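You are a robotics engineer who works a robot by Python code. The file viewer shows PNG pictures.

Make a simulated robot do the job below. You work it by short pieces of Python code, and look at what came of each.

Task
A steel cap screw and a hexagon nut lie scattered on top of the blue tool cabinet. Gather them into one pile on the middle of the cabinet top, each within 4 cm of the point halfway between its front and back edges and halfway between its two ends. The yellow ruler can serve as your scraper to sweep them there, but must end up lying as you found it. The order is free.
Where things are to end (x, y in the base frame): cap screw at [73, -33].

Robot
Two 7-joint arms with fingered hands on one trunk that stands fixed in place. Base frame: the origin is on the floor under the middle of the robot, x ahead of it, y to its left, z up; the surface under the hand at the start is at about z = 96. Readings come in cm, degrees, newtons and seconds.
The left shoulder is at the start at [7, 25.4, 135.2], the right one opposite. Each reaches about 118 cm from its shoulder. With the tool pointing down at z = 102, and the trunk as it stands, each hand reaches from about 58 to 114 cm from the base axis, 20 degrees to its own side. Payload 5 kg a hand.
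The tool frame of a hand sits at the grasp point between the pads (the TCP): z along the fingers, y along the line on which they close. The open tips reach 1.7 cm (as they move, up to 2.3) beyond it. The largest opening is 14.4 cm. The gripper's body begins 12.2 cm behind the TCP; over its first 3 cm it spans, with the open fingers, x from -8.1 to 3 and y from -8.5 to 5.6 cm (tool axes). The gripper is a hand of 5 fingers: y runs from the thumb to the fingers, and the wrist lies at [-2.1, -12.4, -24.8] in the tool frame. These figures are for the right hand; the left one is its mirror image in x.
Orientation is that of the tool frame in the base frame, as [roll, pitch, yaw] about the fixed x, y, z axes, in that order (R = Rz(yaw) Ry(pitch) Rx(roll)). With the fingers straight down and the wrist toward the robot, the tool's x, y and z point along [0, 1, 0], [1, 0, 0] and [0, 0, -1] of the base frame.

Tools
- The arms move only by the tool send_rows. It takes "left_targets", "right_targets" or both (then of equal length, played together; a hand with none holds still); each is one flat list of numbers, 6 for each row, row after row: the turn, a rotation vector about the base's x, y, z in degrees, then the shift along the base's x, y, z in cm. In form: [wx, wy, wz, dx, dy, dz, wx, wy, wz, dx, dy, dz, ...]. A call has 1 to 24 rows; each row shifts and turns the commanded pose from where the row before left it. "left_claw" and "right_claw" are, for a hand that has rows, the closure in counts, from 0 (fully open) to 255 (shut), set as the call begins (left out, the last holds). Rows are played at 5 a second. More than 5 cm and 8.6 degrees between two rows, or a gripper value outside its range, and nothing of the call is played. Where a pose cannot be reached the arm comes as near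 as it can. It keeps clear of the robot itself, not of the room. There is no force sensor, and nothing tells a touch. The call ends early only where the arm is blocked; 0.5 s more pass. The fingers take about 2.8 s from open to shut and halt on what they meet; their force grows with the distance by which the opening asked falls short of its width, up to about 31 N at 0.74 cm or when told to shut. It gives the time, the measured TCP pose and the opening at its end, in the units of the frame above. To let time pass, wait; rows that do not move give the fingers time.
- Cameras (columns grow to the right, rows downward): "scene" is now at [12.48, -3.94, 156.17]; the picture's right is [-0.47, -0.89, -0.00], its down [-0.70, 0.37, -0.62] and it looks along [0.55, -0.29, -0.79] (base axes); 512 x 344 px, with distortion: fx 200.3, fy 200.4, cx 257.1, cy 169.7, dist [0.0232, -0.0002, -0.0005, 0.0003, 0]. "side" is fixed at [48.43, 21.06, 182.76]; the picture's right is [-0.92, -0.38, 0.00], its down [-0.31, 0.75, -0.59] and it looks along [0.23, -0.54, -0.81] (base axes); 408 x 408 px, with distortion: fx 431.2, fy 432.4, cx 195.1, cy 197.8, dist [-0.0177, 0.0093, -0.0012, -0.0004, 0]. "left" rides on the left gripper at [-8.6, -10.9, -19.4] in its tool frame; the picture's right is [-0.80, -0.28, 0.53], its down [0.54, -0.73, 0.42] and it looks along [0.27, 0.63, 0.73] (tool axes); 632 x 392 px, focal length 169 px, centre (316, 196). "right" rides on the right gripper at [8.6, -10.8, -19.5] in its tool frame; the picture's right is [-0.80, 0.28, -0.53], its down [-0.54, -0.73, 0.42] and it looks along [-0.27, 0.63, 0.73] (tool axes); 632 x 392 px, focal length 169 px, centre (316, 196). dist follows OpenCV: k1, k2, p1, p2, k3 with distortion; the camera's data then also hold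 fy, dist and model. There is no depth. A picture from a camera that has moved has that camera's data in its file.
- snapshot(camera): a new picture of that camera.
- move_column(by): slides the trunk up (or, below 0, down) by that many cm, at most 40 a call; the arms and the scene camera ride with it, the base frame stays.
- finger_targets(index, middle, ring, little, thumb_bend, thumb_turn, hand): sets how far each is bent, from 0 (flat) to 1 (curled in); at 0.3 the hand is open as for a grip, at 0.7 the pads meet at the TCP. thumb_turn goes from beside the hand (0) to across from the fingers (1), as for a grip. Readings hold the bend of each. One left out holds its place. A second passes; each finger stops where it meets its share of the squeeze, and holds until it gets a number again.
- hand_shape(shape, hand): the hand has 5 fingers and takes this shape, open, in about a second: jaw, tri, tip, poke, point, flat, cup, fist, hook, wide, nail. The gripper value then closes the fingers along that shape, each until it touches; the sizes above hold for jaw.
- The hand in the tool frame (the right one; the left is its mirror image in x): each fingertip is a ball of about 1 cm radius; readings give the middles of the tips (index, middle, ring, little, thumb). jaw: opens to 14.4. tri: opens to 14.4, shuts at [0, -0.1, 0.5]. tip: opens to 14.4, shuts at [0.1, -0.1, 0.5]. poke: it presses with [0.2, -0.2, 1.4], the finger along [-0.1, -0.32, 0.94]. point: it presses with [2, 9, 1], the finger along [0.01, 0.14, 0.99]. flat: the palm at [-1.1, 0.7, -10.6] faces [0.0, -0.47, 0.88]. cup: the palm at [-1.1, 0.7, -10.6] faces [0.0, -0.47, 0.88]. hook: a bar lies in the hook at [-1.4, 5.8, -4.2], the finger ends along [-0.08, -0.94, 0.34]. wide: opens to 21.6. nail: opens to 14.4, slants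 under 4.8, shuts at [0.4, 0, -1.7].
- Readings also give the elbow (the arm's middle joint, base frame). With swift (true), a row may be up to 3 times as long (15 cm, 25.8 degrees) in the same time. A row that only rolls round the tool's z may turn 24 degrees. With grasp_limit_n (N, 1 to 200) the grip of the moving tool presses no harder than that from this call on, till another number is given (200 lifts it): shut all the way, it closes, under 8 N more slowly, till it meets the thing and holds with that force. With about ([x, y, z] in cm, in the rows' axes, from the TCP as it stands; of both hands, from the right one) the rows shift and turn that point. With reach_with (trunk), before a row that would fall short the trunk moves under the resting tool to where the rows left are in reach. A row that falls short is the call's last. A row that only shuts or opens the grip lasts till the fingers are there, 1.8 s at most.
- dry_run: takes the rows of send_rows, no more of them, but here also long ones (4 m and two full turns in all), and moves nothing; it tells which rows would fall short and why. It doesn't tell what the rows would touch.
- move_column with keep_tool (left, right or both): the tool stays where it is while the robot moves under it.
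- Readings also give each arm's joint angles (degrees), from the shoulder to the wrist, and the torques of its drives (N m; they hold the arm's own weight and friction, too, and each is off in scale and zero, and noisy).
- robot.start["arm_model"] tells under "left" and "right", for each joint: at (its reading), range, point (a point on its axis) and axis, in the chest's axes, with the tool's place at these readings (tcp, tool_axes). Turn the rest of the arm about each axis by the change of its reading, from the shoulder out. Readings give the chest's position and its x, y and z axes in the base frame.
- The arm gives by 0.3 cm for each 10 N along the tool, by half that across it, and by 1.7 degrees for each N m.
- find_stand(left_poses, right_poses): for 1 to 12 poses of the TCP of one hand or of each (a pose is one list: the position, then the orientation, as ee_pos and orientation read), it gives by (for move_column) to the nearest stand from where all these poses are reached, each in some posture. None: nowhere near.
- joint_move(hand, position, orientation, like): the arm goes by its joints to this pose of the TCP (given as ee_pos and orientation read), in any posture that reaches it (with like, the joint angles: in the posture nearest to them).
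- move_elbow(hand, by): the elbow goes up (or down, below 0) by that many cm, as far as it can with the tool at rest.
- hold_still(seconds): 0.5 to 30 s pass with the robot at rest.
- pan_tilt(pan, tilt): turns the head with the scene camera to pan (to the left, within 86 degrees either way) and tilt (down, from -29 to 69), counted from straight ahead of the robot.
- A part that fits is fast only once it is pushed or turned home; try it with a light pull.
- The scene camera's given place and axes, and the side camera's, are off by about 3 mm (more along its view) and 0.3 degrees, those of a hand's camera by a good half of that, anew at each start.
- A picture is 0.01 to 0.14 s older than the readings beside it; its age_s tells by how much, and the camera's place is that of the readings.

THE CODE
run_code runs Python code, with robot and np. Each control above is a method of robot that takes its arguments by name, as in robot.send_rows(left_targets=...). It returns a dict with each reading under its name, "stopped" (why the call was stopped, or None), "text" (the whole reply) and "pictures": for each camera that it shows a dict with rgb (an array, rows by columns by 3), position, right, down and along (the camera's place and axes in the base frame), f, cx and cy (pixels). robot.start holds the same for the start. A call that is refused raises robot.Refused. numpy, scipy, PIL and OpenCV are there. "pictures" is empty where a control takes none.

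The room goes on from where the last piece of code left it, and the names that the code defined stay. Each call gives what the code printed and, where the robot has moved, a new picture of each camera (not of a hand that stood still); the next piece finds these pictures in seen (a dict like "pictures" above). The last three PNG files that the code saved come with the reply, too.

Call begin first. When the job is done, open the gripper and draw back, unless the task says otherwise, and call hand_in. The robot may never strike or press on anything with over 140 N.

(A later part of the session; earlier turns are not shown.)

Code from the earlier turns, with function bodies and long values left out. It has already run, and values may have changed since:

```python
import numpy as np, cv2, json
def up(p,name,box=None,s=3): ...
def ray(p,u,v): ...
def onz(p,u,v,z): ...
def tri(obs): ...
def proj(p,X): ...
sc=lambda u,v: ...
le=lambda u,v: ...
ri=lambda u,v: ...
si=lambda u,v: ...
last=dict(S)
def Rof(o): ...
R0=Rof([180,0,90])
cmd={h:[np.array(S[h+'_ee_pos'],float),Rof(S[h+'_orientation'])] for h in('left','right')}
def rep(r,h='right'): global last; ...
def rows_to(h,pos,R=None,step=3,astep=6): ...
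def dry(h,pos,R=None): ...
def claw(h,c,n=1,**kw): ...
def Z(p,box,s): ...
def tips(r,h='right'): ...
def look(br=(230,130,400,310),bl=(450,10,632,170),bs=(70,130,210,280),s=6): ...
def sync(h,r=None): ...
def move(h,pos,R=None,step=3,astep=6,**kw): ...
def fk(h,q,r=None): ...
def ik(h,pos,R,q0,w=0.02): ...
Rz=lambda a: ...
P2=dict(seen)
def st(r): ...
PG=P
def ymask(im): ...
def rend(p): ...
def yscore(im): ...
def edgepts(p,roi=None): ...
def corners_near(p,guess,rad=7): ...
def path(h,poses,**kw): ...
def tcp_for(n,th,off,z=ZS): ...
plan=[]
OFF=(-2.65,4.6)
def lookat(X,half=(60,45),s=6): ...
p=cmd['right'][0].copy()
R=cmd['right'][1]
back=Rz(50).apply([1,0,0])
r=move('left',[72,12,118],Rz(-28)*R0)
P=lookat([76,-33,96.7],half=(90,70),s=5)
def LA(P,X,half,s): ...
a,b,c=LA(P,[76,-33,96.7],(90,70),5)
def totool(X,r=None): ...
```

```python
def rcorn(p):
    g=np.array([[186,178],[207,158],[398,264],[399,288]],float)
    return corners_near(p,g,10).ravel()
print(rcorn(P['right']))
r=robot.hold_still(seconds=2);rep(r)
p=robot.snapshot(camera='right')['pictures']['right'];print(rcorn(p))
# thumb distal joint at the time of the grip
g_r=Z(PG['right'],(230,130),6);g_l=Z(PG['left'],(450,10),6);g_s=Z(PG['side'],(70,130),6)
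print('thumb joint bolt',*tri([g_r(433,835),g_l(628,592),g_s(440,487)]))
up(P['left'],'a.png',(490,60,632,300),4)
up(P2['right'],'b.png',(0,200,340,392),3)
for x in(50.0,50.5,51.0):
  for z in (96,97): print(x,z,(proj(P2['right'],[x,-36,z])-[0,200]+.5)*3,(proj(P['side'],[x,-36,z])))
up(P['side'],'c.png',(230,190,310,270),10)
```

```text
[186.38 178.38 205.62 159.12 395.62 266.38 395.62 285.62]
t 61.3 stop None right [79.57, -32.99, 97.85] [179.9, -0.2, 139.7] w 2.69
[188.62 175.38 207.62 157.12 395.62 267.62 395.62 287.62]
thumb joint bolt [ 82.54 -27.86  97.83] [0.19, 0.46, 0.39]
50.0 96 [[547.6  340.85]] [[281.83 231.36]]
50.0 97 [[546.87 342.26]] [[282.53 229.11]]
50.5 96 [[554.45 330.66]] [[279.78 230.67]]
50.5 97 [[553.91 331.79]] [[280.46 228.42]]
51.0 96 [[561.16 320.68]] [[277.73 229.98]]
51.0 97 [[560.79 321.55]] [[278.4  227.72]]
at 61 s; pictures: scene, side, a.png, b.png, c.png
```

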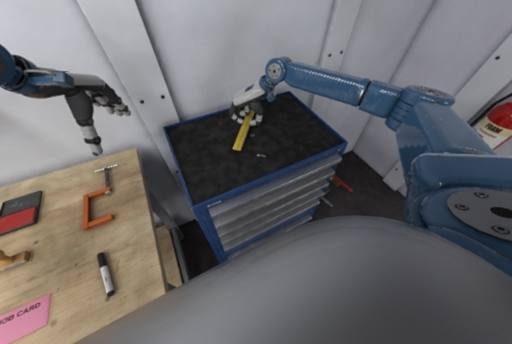

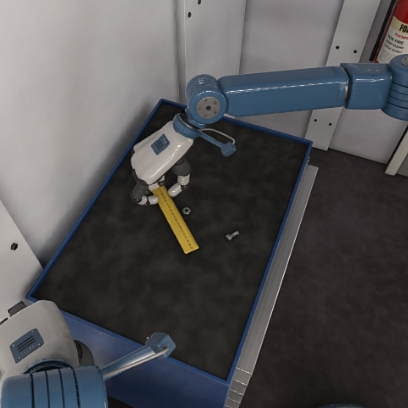

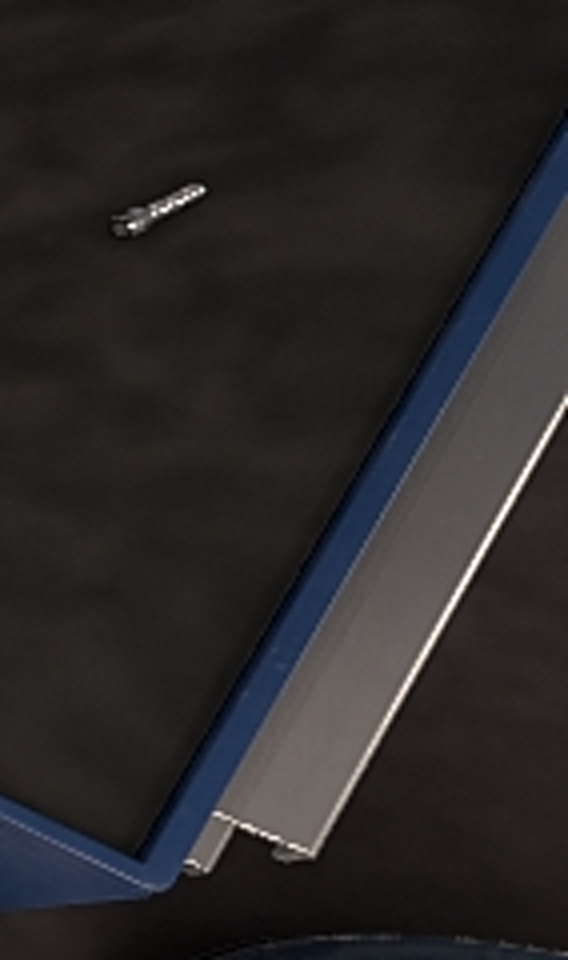

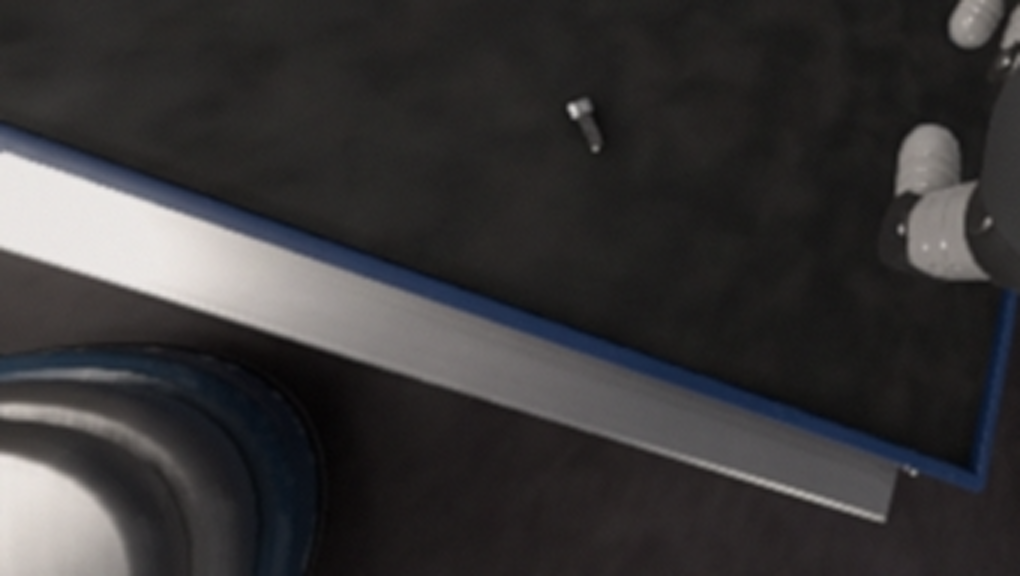

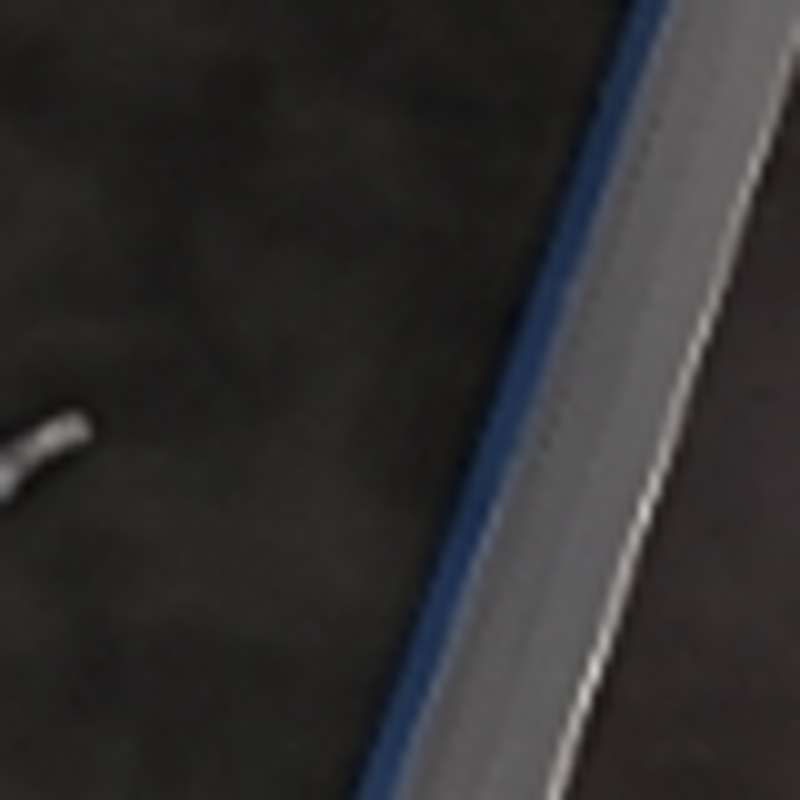

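```python
p=cmd['right'][0].copy()
r=move('right',[p[0],p[1],99.2],None,step=.5);st(r)
pS,RS=tcp_for([58.4,-31],8,(1.5,8),99.2);print(pS)
dry('right',pS-[0,0,3.2],RS)
r=move('right',[72,-38,99.2],Rz(25)*R0,step=1,astep=2.5);st(r)
P=lookat([70,-33,96.7],half=(90,70),s=5);print(rcorn(P['right']))
```

```text
t 62.4 stop None right [79.33, -33.17, 99.08] [179.9, -0.2, 139.7] w 2.69
     [0.25, 2.25, -1.66] [0.31, -2.61, -1.67] [39.29, 10.24, 20.15, 5.18, 0.93, 2.13, -0.29]
[ 58.03 -39.13  99.2 ]
every row is in reach
right fingertips at the last pose, as now bent (base frame): [[60.2, -38.5, 97.6], [57.8, -40.4, 104.1], [57.7, -42.8, 105.1], [57.8, -44.4, 105.8], [55.4, -39.2, 97.7]]
t 65.0 stop None right [71.96, -37.99, 99.26] [-179.8, 0.1, 115.1] w 2.69
     [0.25, 2.25, -1.66] [0.25, -2.69, -1.81] [31.28, 14.41, 20.64, 4.52, -0.25, 2.32, -0.27]
[188.88 177.12 208.88 158.88 397.88 268.12 398.12 287.88]
at 65 s; pictures: scene, right, side, a.png, b.png, c.png
```

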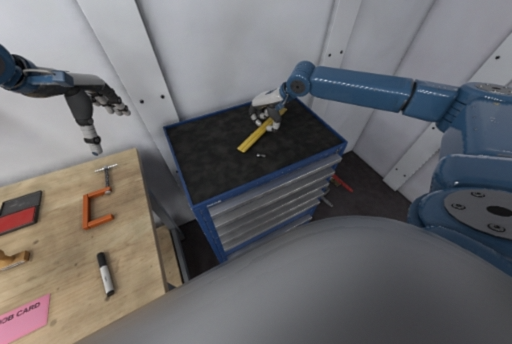

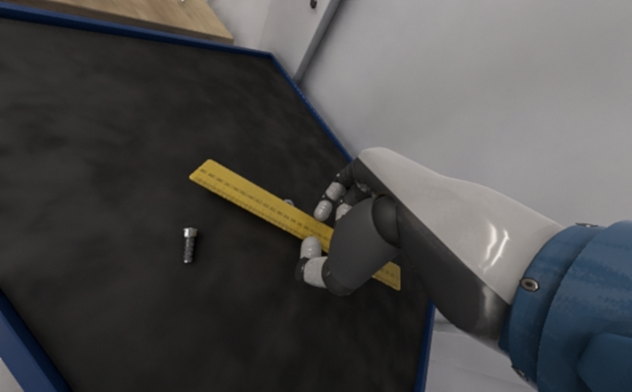

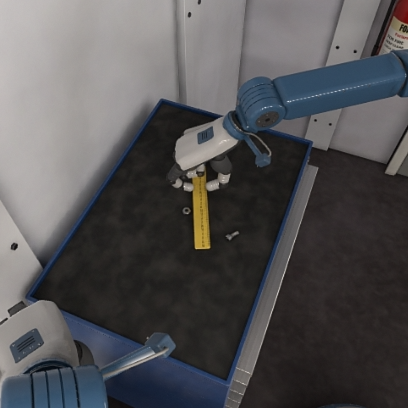

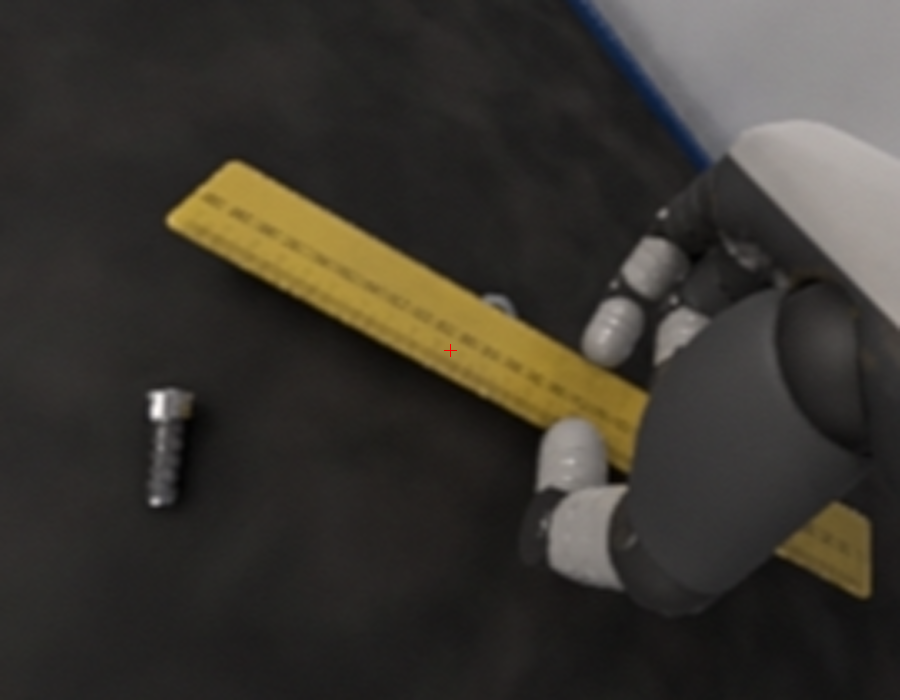

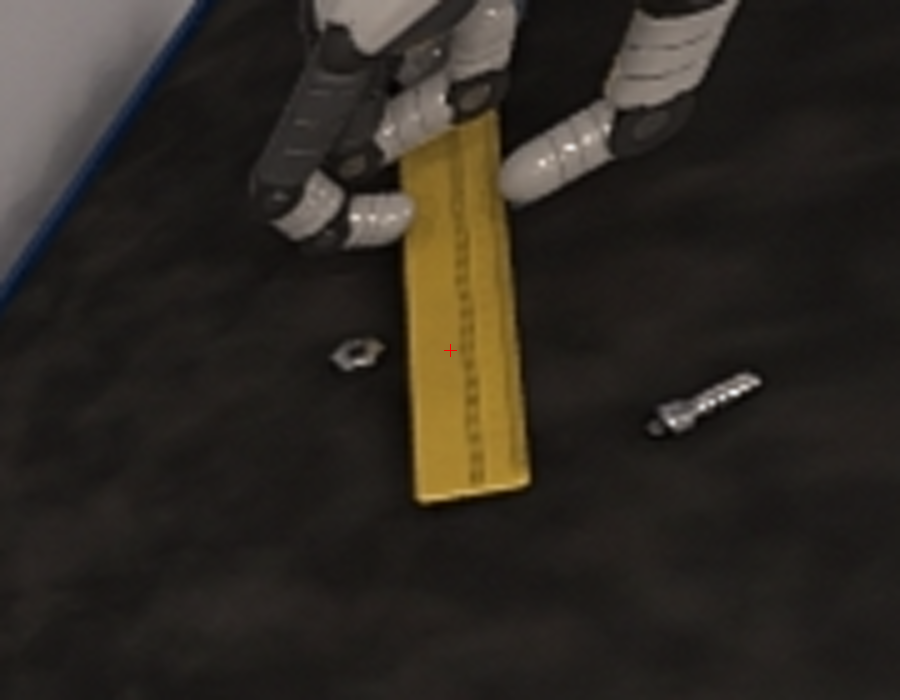

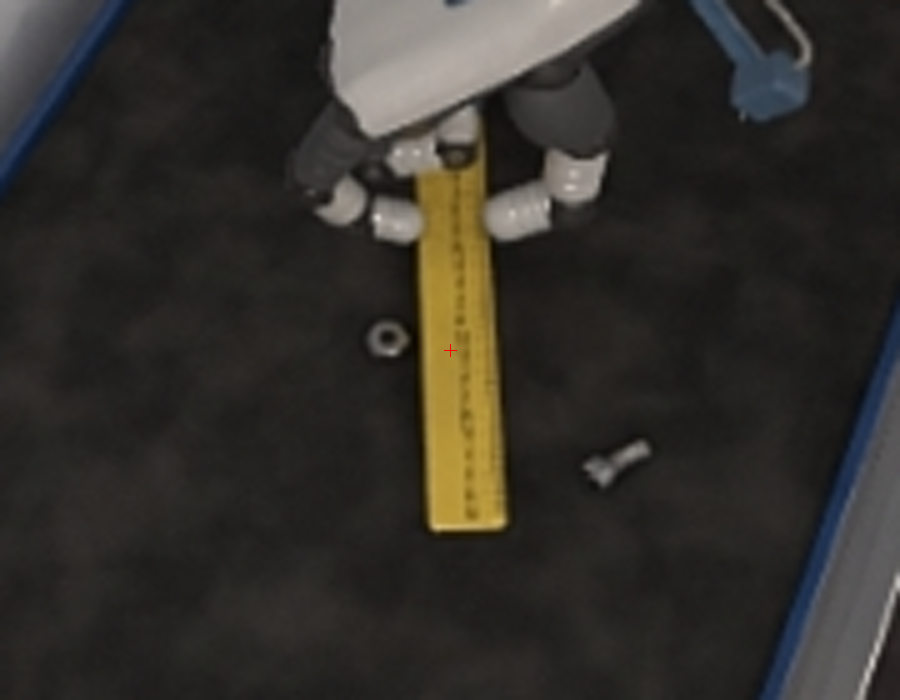

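```python
a,b,c=LA(P,[70,-33,96.7],(90,70),5)
for o in([a(163,221),b(533,488),c(509,529)],[a(233,157),b(416,505),c(429,533)]):
    X,e=tri(o);print(X,e,totool(X))
r=move('right',pS,RS,step=1,astep=2.5);st(r)
r=move('right',[pS[0],pS[1],97.6],RS,step=.5);st(r);print(r['right_joint angles'])
XL=[58,-32,96.5];P=lookat(XL,half=(90,70),s=5);print(rcorn(P['right']))
```

```text
[ 63.73 -24.28  98.12] [0.06, 0.28, 0.22] [15.91 -1.63  1.11]
[ 66.93 -22.72  98.2 ] [0.11, 0.32, 0.22] [15.97  1.93  1.02]
t 68.6 stop None right [58.11, -39.38, 99.25] [-180.0, -0.2, 98.1] w 2.69
     [0.25, 2.25, -1.66] [0.32, -2.6, -1.73] [20.91, 17.32, 17.55, 3.9, -1.07, 1.51, -0.3]
t 69.6 stop None right [57.98, -39.24, 97.57] [-179.9, -0.3, 98.1] w 2.69
     [0.25, 2.25, -1.66] [0.3, -2.62, -1.79] [20.76, 18.49, 17.22, 5.2, -1.16, 1.63, -0.26]
[52.5, 84.3, -69.5, 130.5, 48.1, -52.5, 50.5]
[190.12 180.88 208.38 162.88 400.88 267.62 400.88 284.62]
at 70 s; pictures: scene, right, side, a.png, b.png, c.png
```

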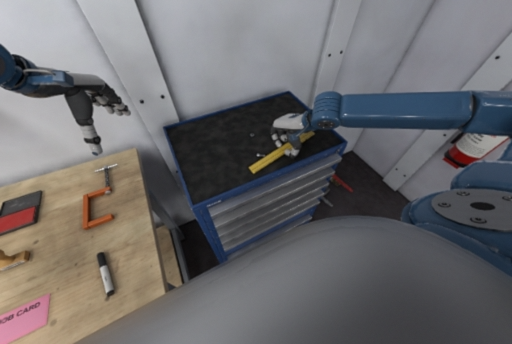

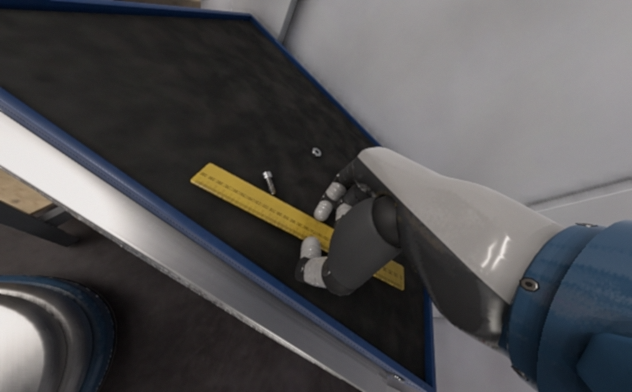

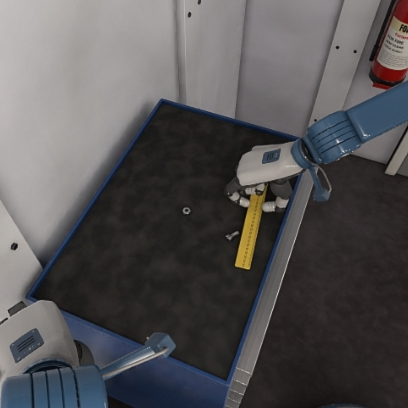

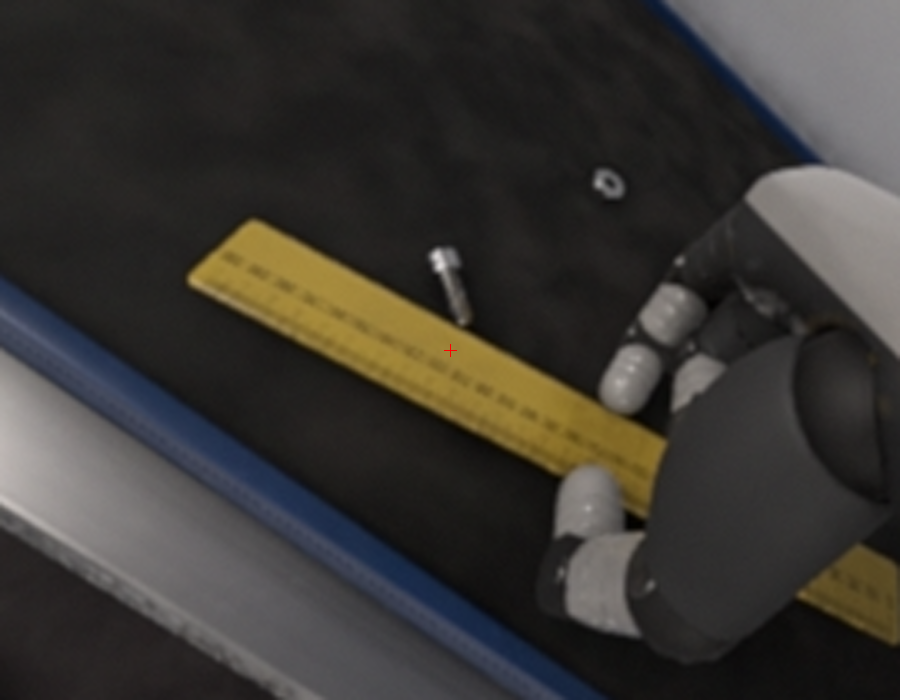

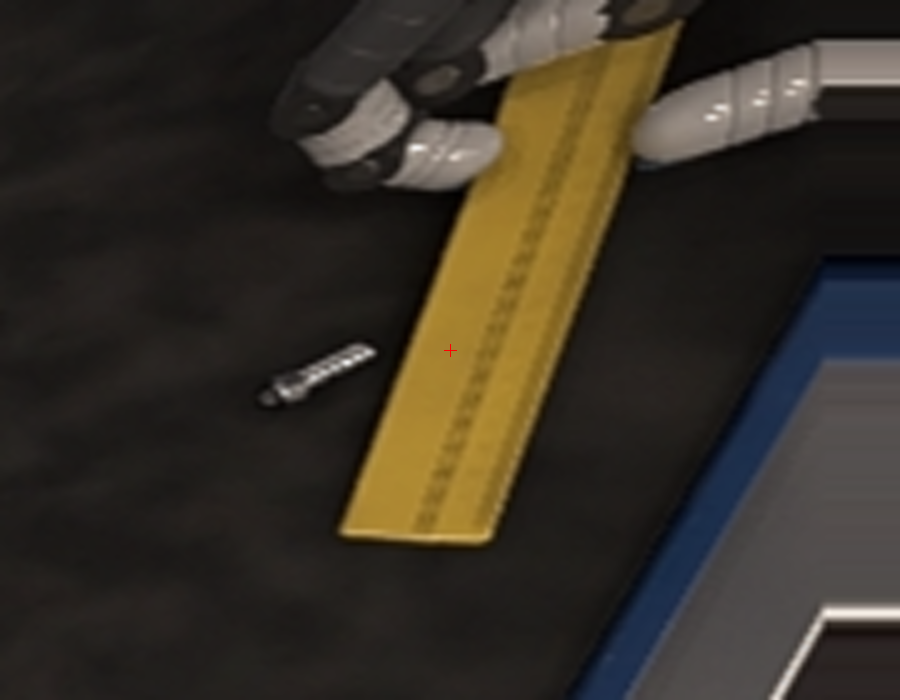

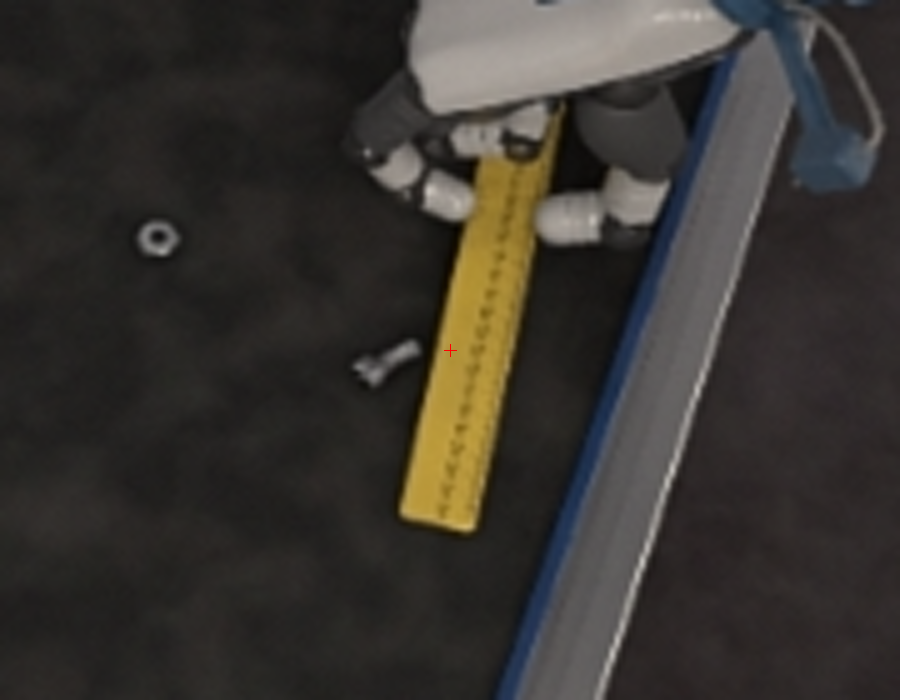

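```python
ZS=96.0
r=move('right',[pS[0]+0.2,pS[1],ZS],RS,step=.3);st(r)
c0=np.array([58.6,-31.0]);plan2=[]
n=c0.copy()
for k in range(27):
    s=k*.5;th=np.interp(s,[0,1,6,13],[8,6,-16,-18]);ph=np.radians(np.interp(s,[0,1,5],[0,0,-15]))
    plan2.append((n.copy(),th));n=n+.5*np.array([np.cos(ph),np.sin(ph)])
for n,th in plan2[::2]: print(n,round(th),'front corner',round(n[0]+23.4*np.sin(np.radians(th))-3.4*np.cos(np.radians(th)),1),tcp_for(n,th,(1.5,8),ZS)[0])
r=path('right',[tcp_for(n,th,(1.5,8),ZS) for n,th in plan2[1:8]]);st(r)
XL=[63,-31.5,96.5];P=lookat(XL,half=(70,55),s=6);print(rcorn(P['right']))
```

```text
t 71.2 stop None right [58.29, -39.29, 96.03] [179.7, -0.1, 97.8] w 2.69
     [0.25, 2.25, -1.66] [0.3, -2.62, -1.79] [20.45, 19.31, 16.91, 4.91, -1.26, 1.58, -0.25]
[ 58.6 -31. ] 8 front corner 58.5 [ 58.23 -39.13  96.  ]
[ 59.6 -31. ] 6 front corner 58.7 [ 58.94 -39.11  96.  ]
[ 60.6  -31.02] 2 front corner 57.9 [ 59.32 -39.06  96.  ]
[ 61.6 -31.1] -3 front corner 57.1 [ 59.71 -39.02  96.  ]
[ 62.59 -31.24] -7 front corner 56.3 [ 60.09 -38.99  96.  ]
[ 63.56 -31.46] -12 front corner 55.5 [ 60.48 -38.99  96.  ]
[ 64.53 -31.71] -16 front corner 54.8 [ 60.88 -38.99  96.  ]
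[ 65.49 -31.97] -16 front corner 55.7 [ 61.81 -39.23  96.  ]
[ 66.46 -32.23] -17 front corner 56.5 [ 62.74 -39.47  96.  ]
[ 67.43 -32.49] -17 front corner 57.4 [ 63.67 -39.71  96.  ]
[ 68.39 -32.75] -17 front corner 58.2 [ 64.6  -39.95  96.  ]
[ 69.36 -33.01] -17 front corner 59.1 [ 65.53 -40.19  96.  ]
[ 70.32 -33.27] -18 front corner 60.0 [ 66.46 -40.43  96.  ]
[ 71.29 -33.53] -18 front corner 60.8 [ 67.39 -40.67  96.  ]
t 73.7 stop None right [59.8, -39.01, 96.06] [180.0, 0.1, 84.9] w 2.5
     [0.43, 2.32, -1.44] [0.3, -2.62, -1.79] [22.69, 17.02, 16.75, 5.5, -1.69, 0.89, -0.22]
[187.12 173.38 206.62 155.12 391.12 267.12 392.38 286.12]
at 74 s; pictures: scene, right, side, a.png, b.png, c.png
```

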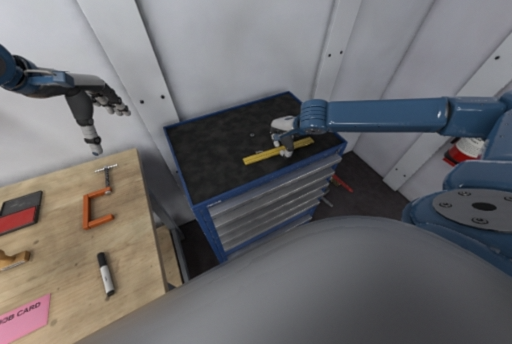

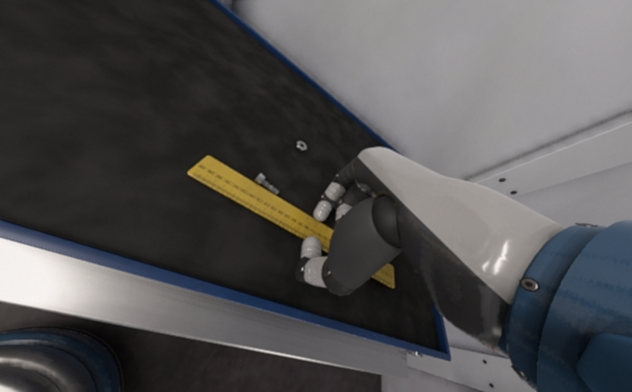

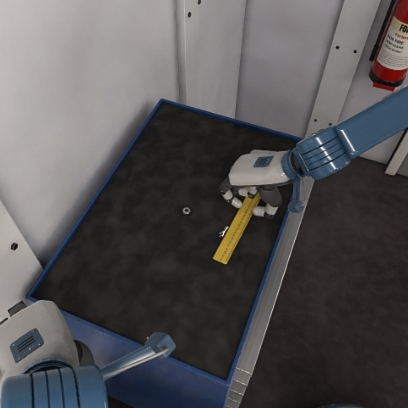

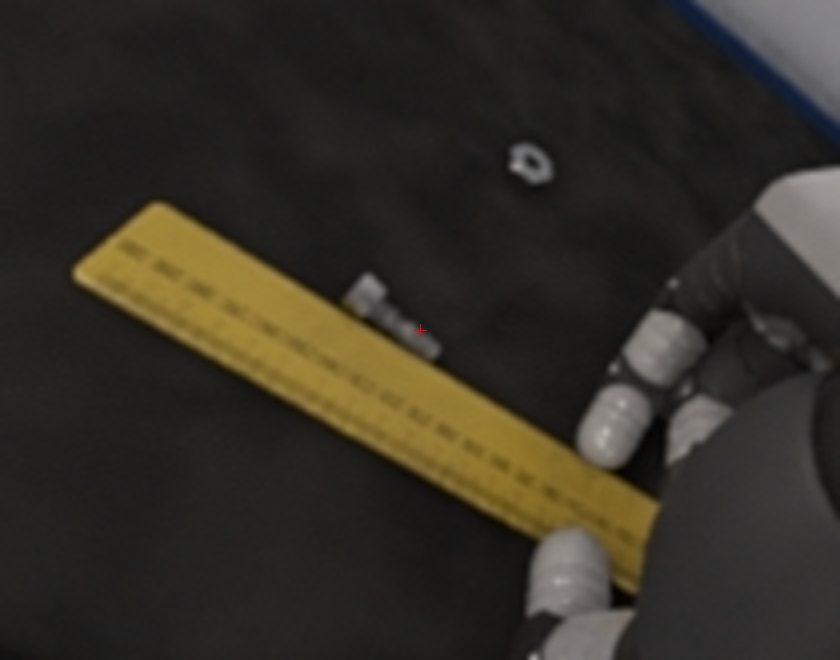

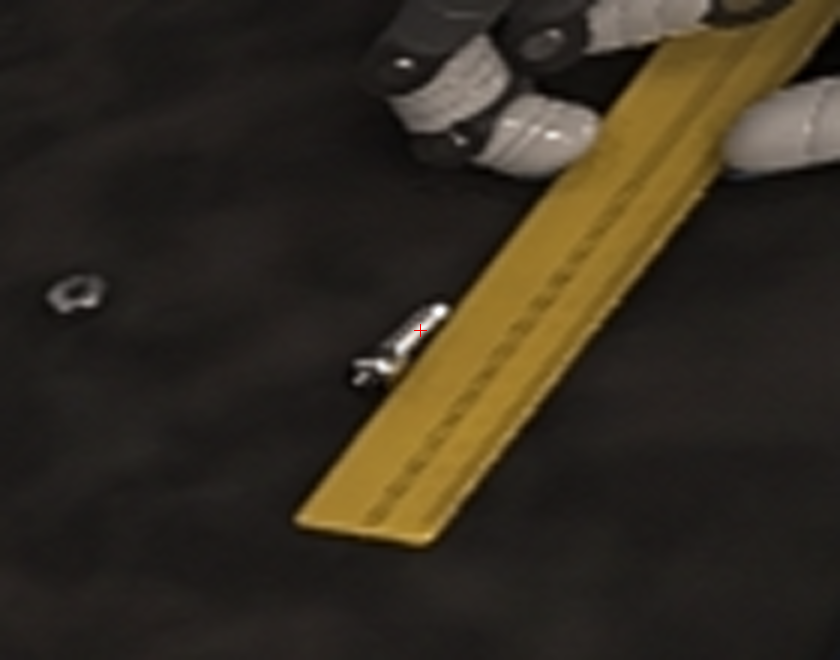

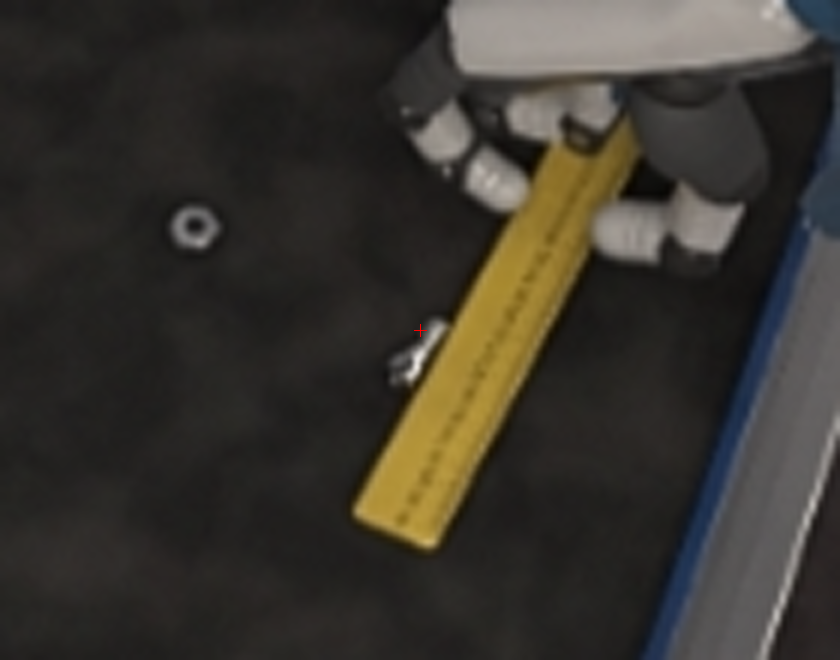

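```python
r=path('right',[tcp_for(n,th,(1.5,8),ZS) for n,th in plan2[8:18]]);st(r)
XL=[67.5,-32.3,96.5];P=lookat(XL,half=(70,55),s=6);print(rcorn(P['right']))
```

```text
t 76.0 stop None right [63.22, -39.7, 96.08] [179.8, 0.0, 73.4] w 2.55
     [0.25, 2.2, -1.55] [0.34, -2.69, -1.76] [25.74, 15.91, 17.44, 5.78, -1.88, 0.7, -0.22]
[186.88 173.88 207.38 155.12 392.88 267.12 393.62 287.62]
at 76 s; pictures: scene, right, side, a.png, b.png, c.png
```

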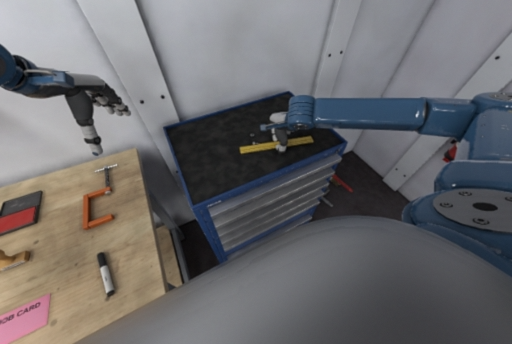

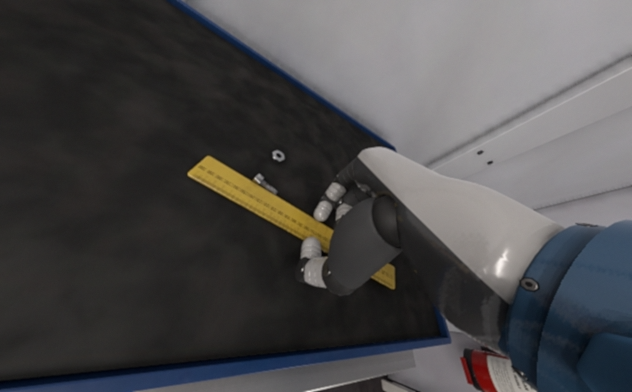

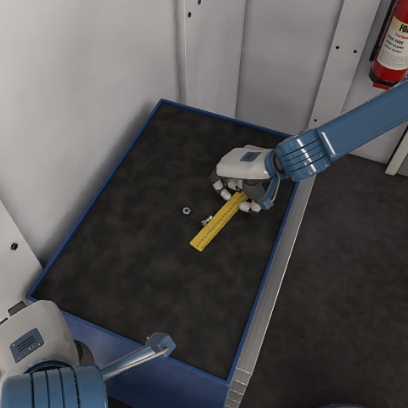

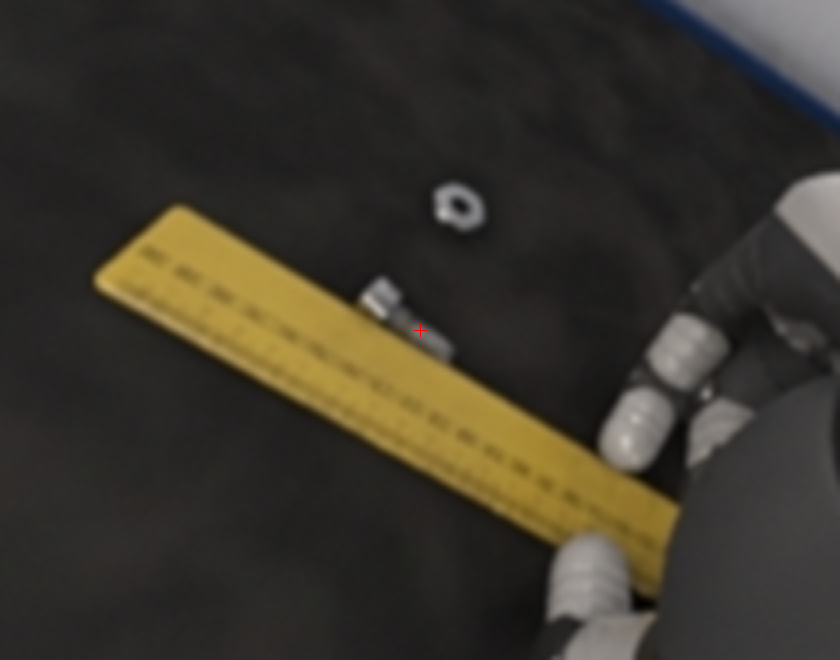

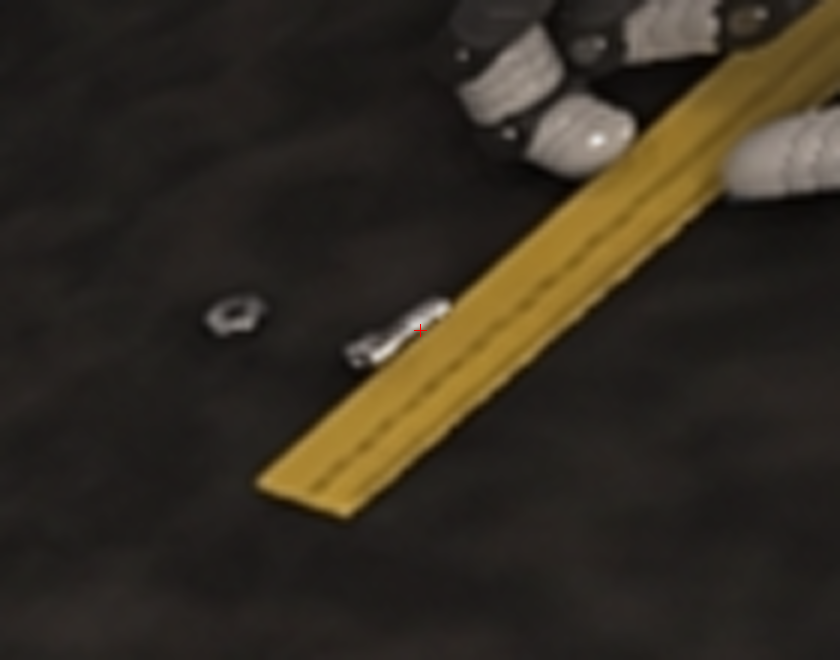

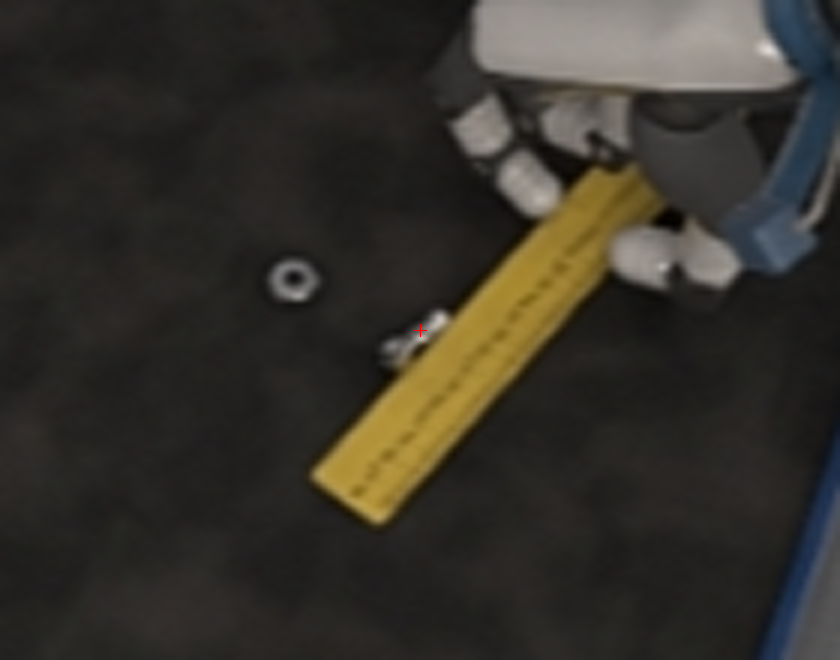

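```python
n0,th0=plan2[17];d=np.array([np.cos(np.radians(-12)),np.sin(np.radians(-12))])
ss=list(np.arange(.5,3.6,.5))+[3.8,4.1,4.4,4.6,4.75]
r=path('right',[tcp_for(n0+d*s,th0,(1.5,8),ZS) for s in ss]);st(r)
XL=[73,-33,96.5];P=lookat(XL,half=(70,55),s=6);print(rcorn(P['right']))
```

```text
t 78.7 stop None right [67.91, -40.67, 95.96] [179.7, 0.0, 73.4] w 2.55
     [0.25, 2.2, -1.55] [0.34, -2.69, -1.76] [28.62, 15.58, 18.44, 5.35, -1.78, 0.89, -0.29]
[186.88 174.12 206.88 155.12 392.62 266.88 392.62 287.88]
at 79 s; pictures: scene, right, side, a.png, b.png, c.png
```

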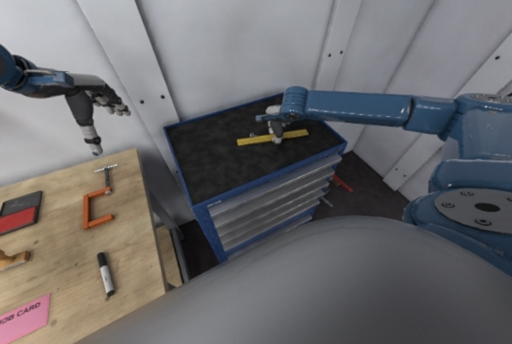

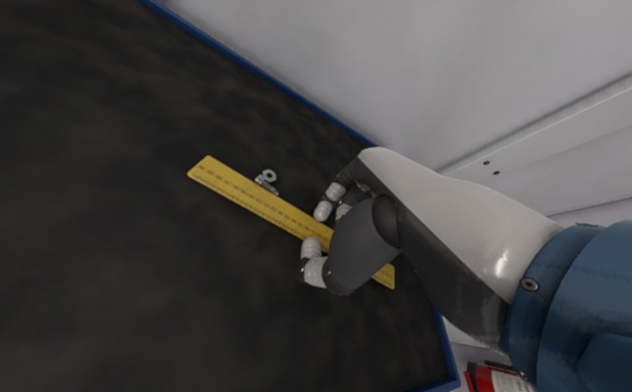

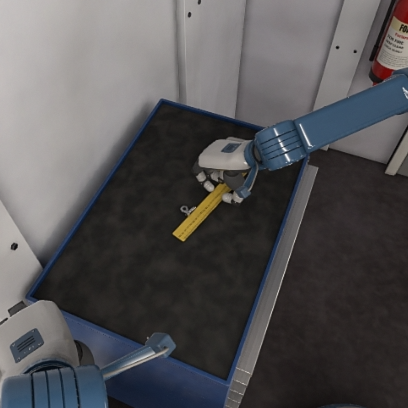

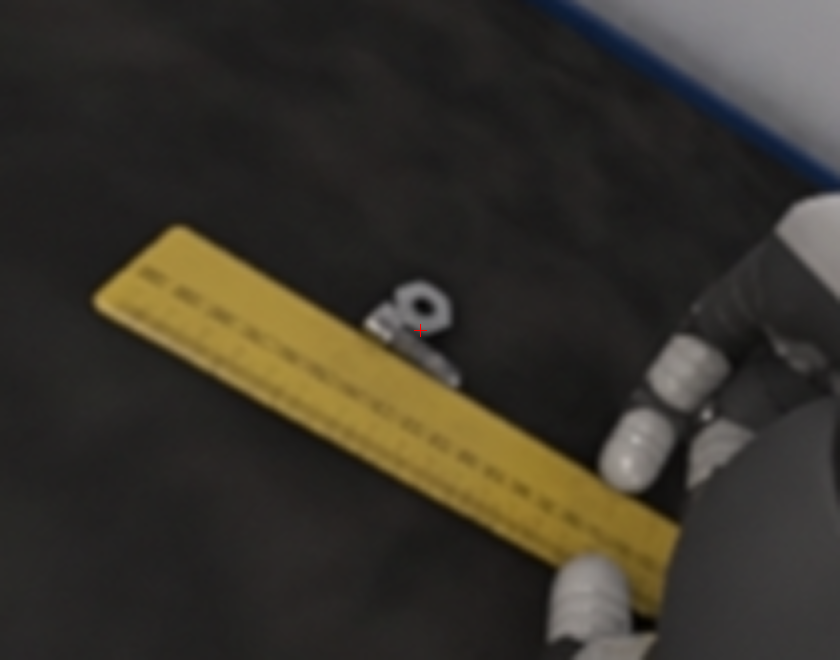

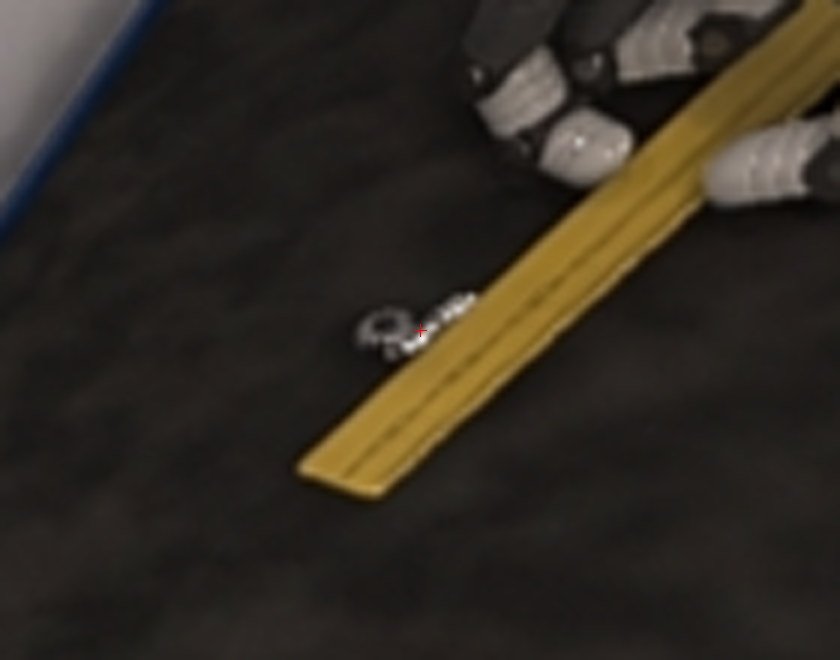

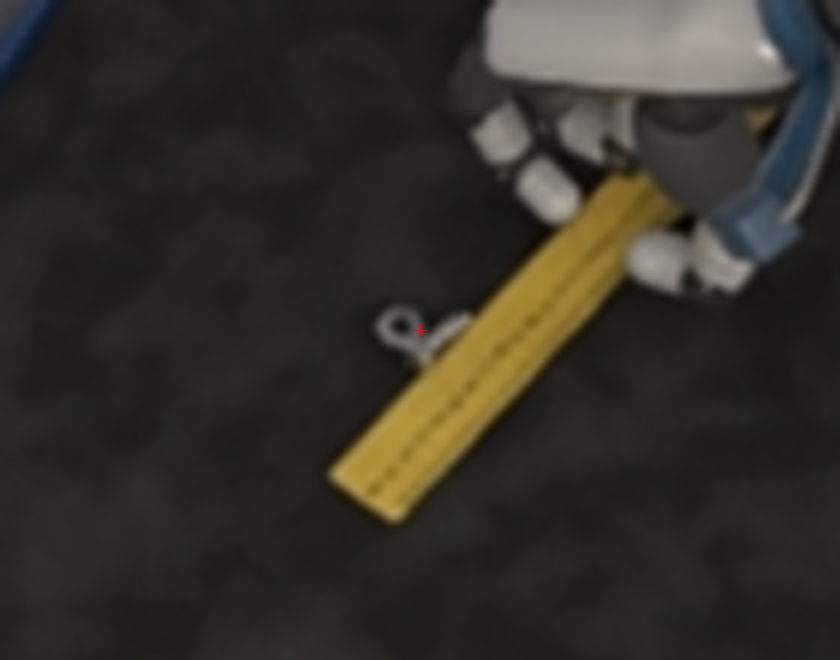

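```python
p=cmd['right'][0].copy();R=cmd['right'][1]
r=move('right',p-np.r_[d*0.8,0],R,step=.2);st(r)
r=move('right',p-np.r_[d*3.5,-0.3],R,step=.5);st(r)
r=move('right',[63,-30,97.0],R0,step=.8,astep=2);st(r)
XL=[73,-33,96.5];P=lookat(XL,half=(70,55),s=6);print(rcorn(P['right']))
```

```text
t 80.0 stop None right [67.05, -40.58, 95.84] [-179.8, -0.1, 73.3] w 2.55
     [0.25, 2.2, -1.55] [0.34, -2.69, -1.76] [28.3, 15.27, 18.62, 5.22, -1.78, 0.71, -0.27]
t 81.6 stop None right [64.45, -40.0, 96.15] [-179.7, -0.1, 73.3] w 2.55
     [0.25, 2.2, -1.55] [0.34, -2.69, -1.76] [26.69, 16.02, 17.9, 5.47, -1.92, 0.81, -0.24]
t 84.7 stop None right [63.02, -29.98, 96.77] [-179.9, -0.3, 90.0] w 2.55
     [0.25, 2.2, -1.55] [0.34, -2.69, -1.76] [27.42, 13.72, 17.39, 5.93, -1.62, 1.11, -0.21]
[187.38 177.62 207.88 158.88 395.88 267.12 396.62 287.62]
at 85 s; pictures: scene, right, side, a.png, b.png, c.png
```

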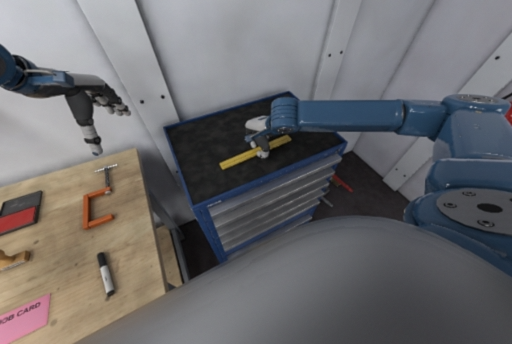

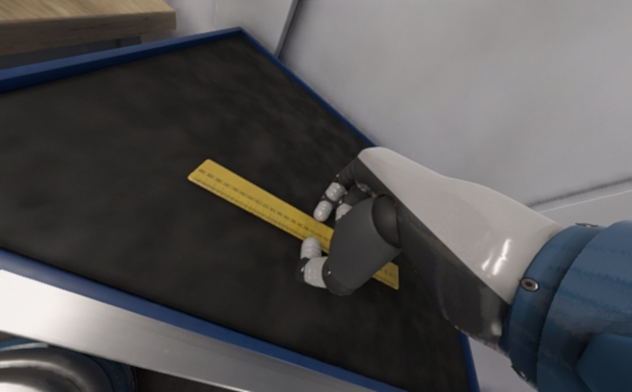

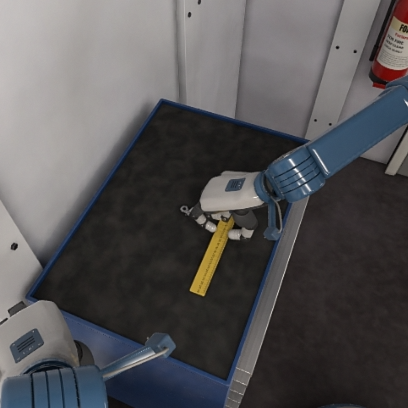

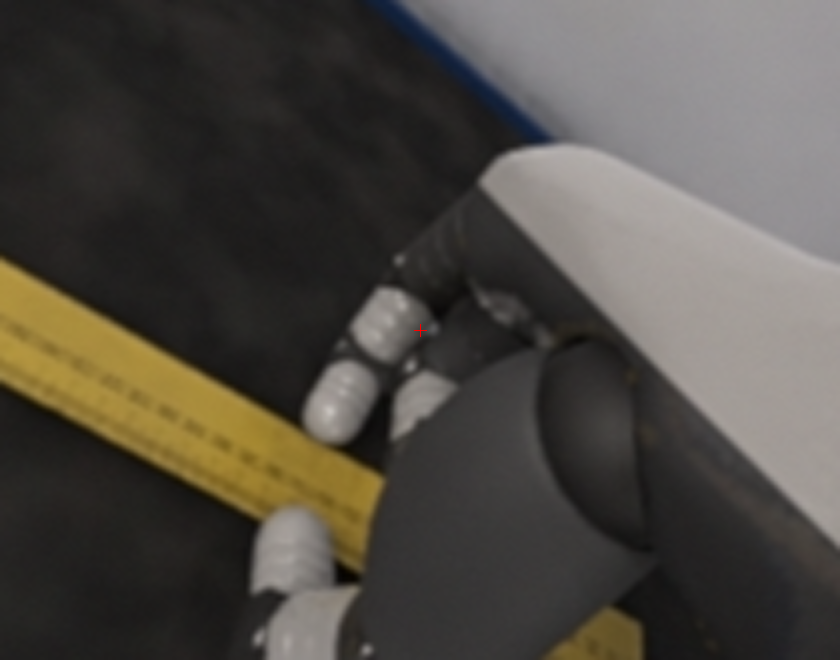

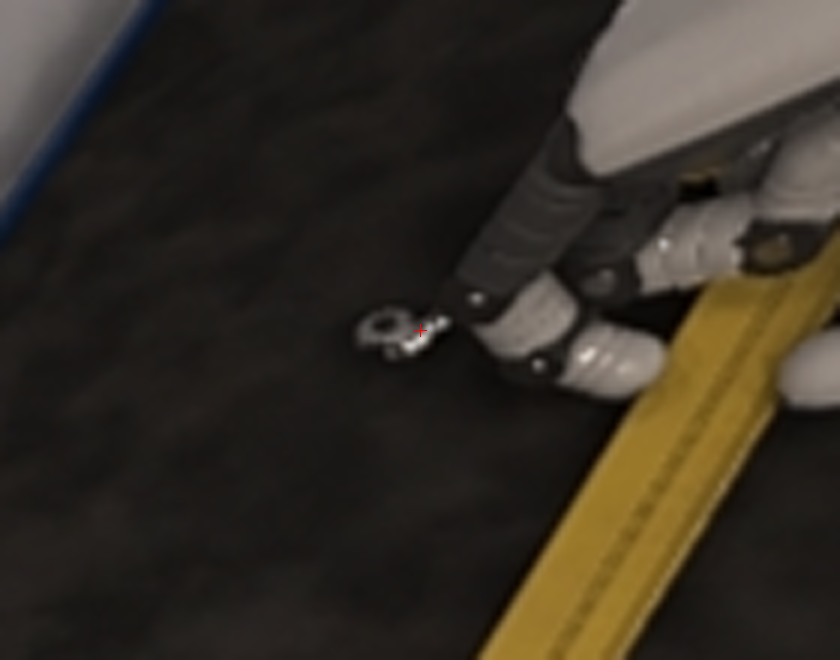

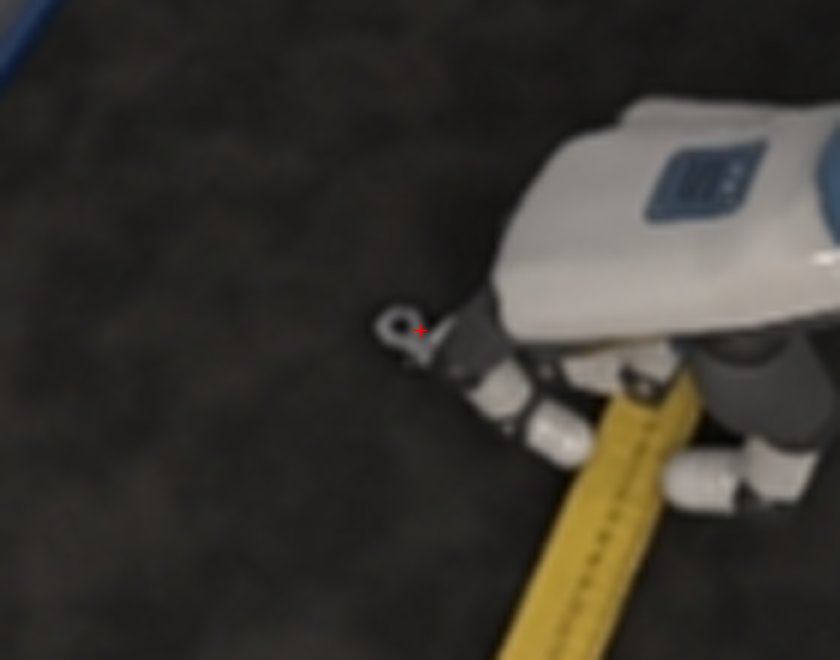

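```python
r=move('right',[63,-29,98.4],R0,step=.4);st(r)
p=robot.snapshot(camera='right')['pictures']['right'];rc=rcorn(p);print(rc)
if r['right_grip_width']>2.3 and rc[4]>392:
    r=move('right',[84,-29,98.4],R0,step=1.2);st(r)
    r=move('right',[87.9,-29,96.8],R0,step=.6);st(r)
XL=[86,-24,96.5];P=lookat(XL,half=(90,70),s=5);print(rcorn(P['right']))
```

```text
t 85.9 stop None right [63.01, -28.96, 98.35] [-179.9, -0.4, 89.9] w 2.6
     [0.34, 2.19, -1.67] [0.38, -2.66, -1.75] [28.22, 11.75, 17.25, 6.1, -1.78, 0.95, -0.21]
[190.12 174.38 210.12 156.38 395.38 270.62 395.62 290.62]
t 90.1 stop None right [84.1, -28.88, 98.36] [180.0, -0.2, 90.0] w 2.54
     [0.34, 2.19, -1.67] [0.28, -2.78, -1.69] [41.95, 8.99, 20.01, 6.25, -1.35, 1.66, -0.19]
t 92.1 stop None right [87.8, -29.18, 96.81] [180.0, -0.2, 90.0] w 2.54
     [0.34, 2.19, -1.67] [0.28, -2.78, -1.69] [44.41, 8.14, 19.58, 6.21, -1.23, 1.82, -0.27]
[188.12 176.62 208.12 158.12 396.62 267.62 396.62 288.38]
at 92 s; pictures: scene, right, side, a.png, b.png, c.png
```

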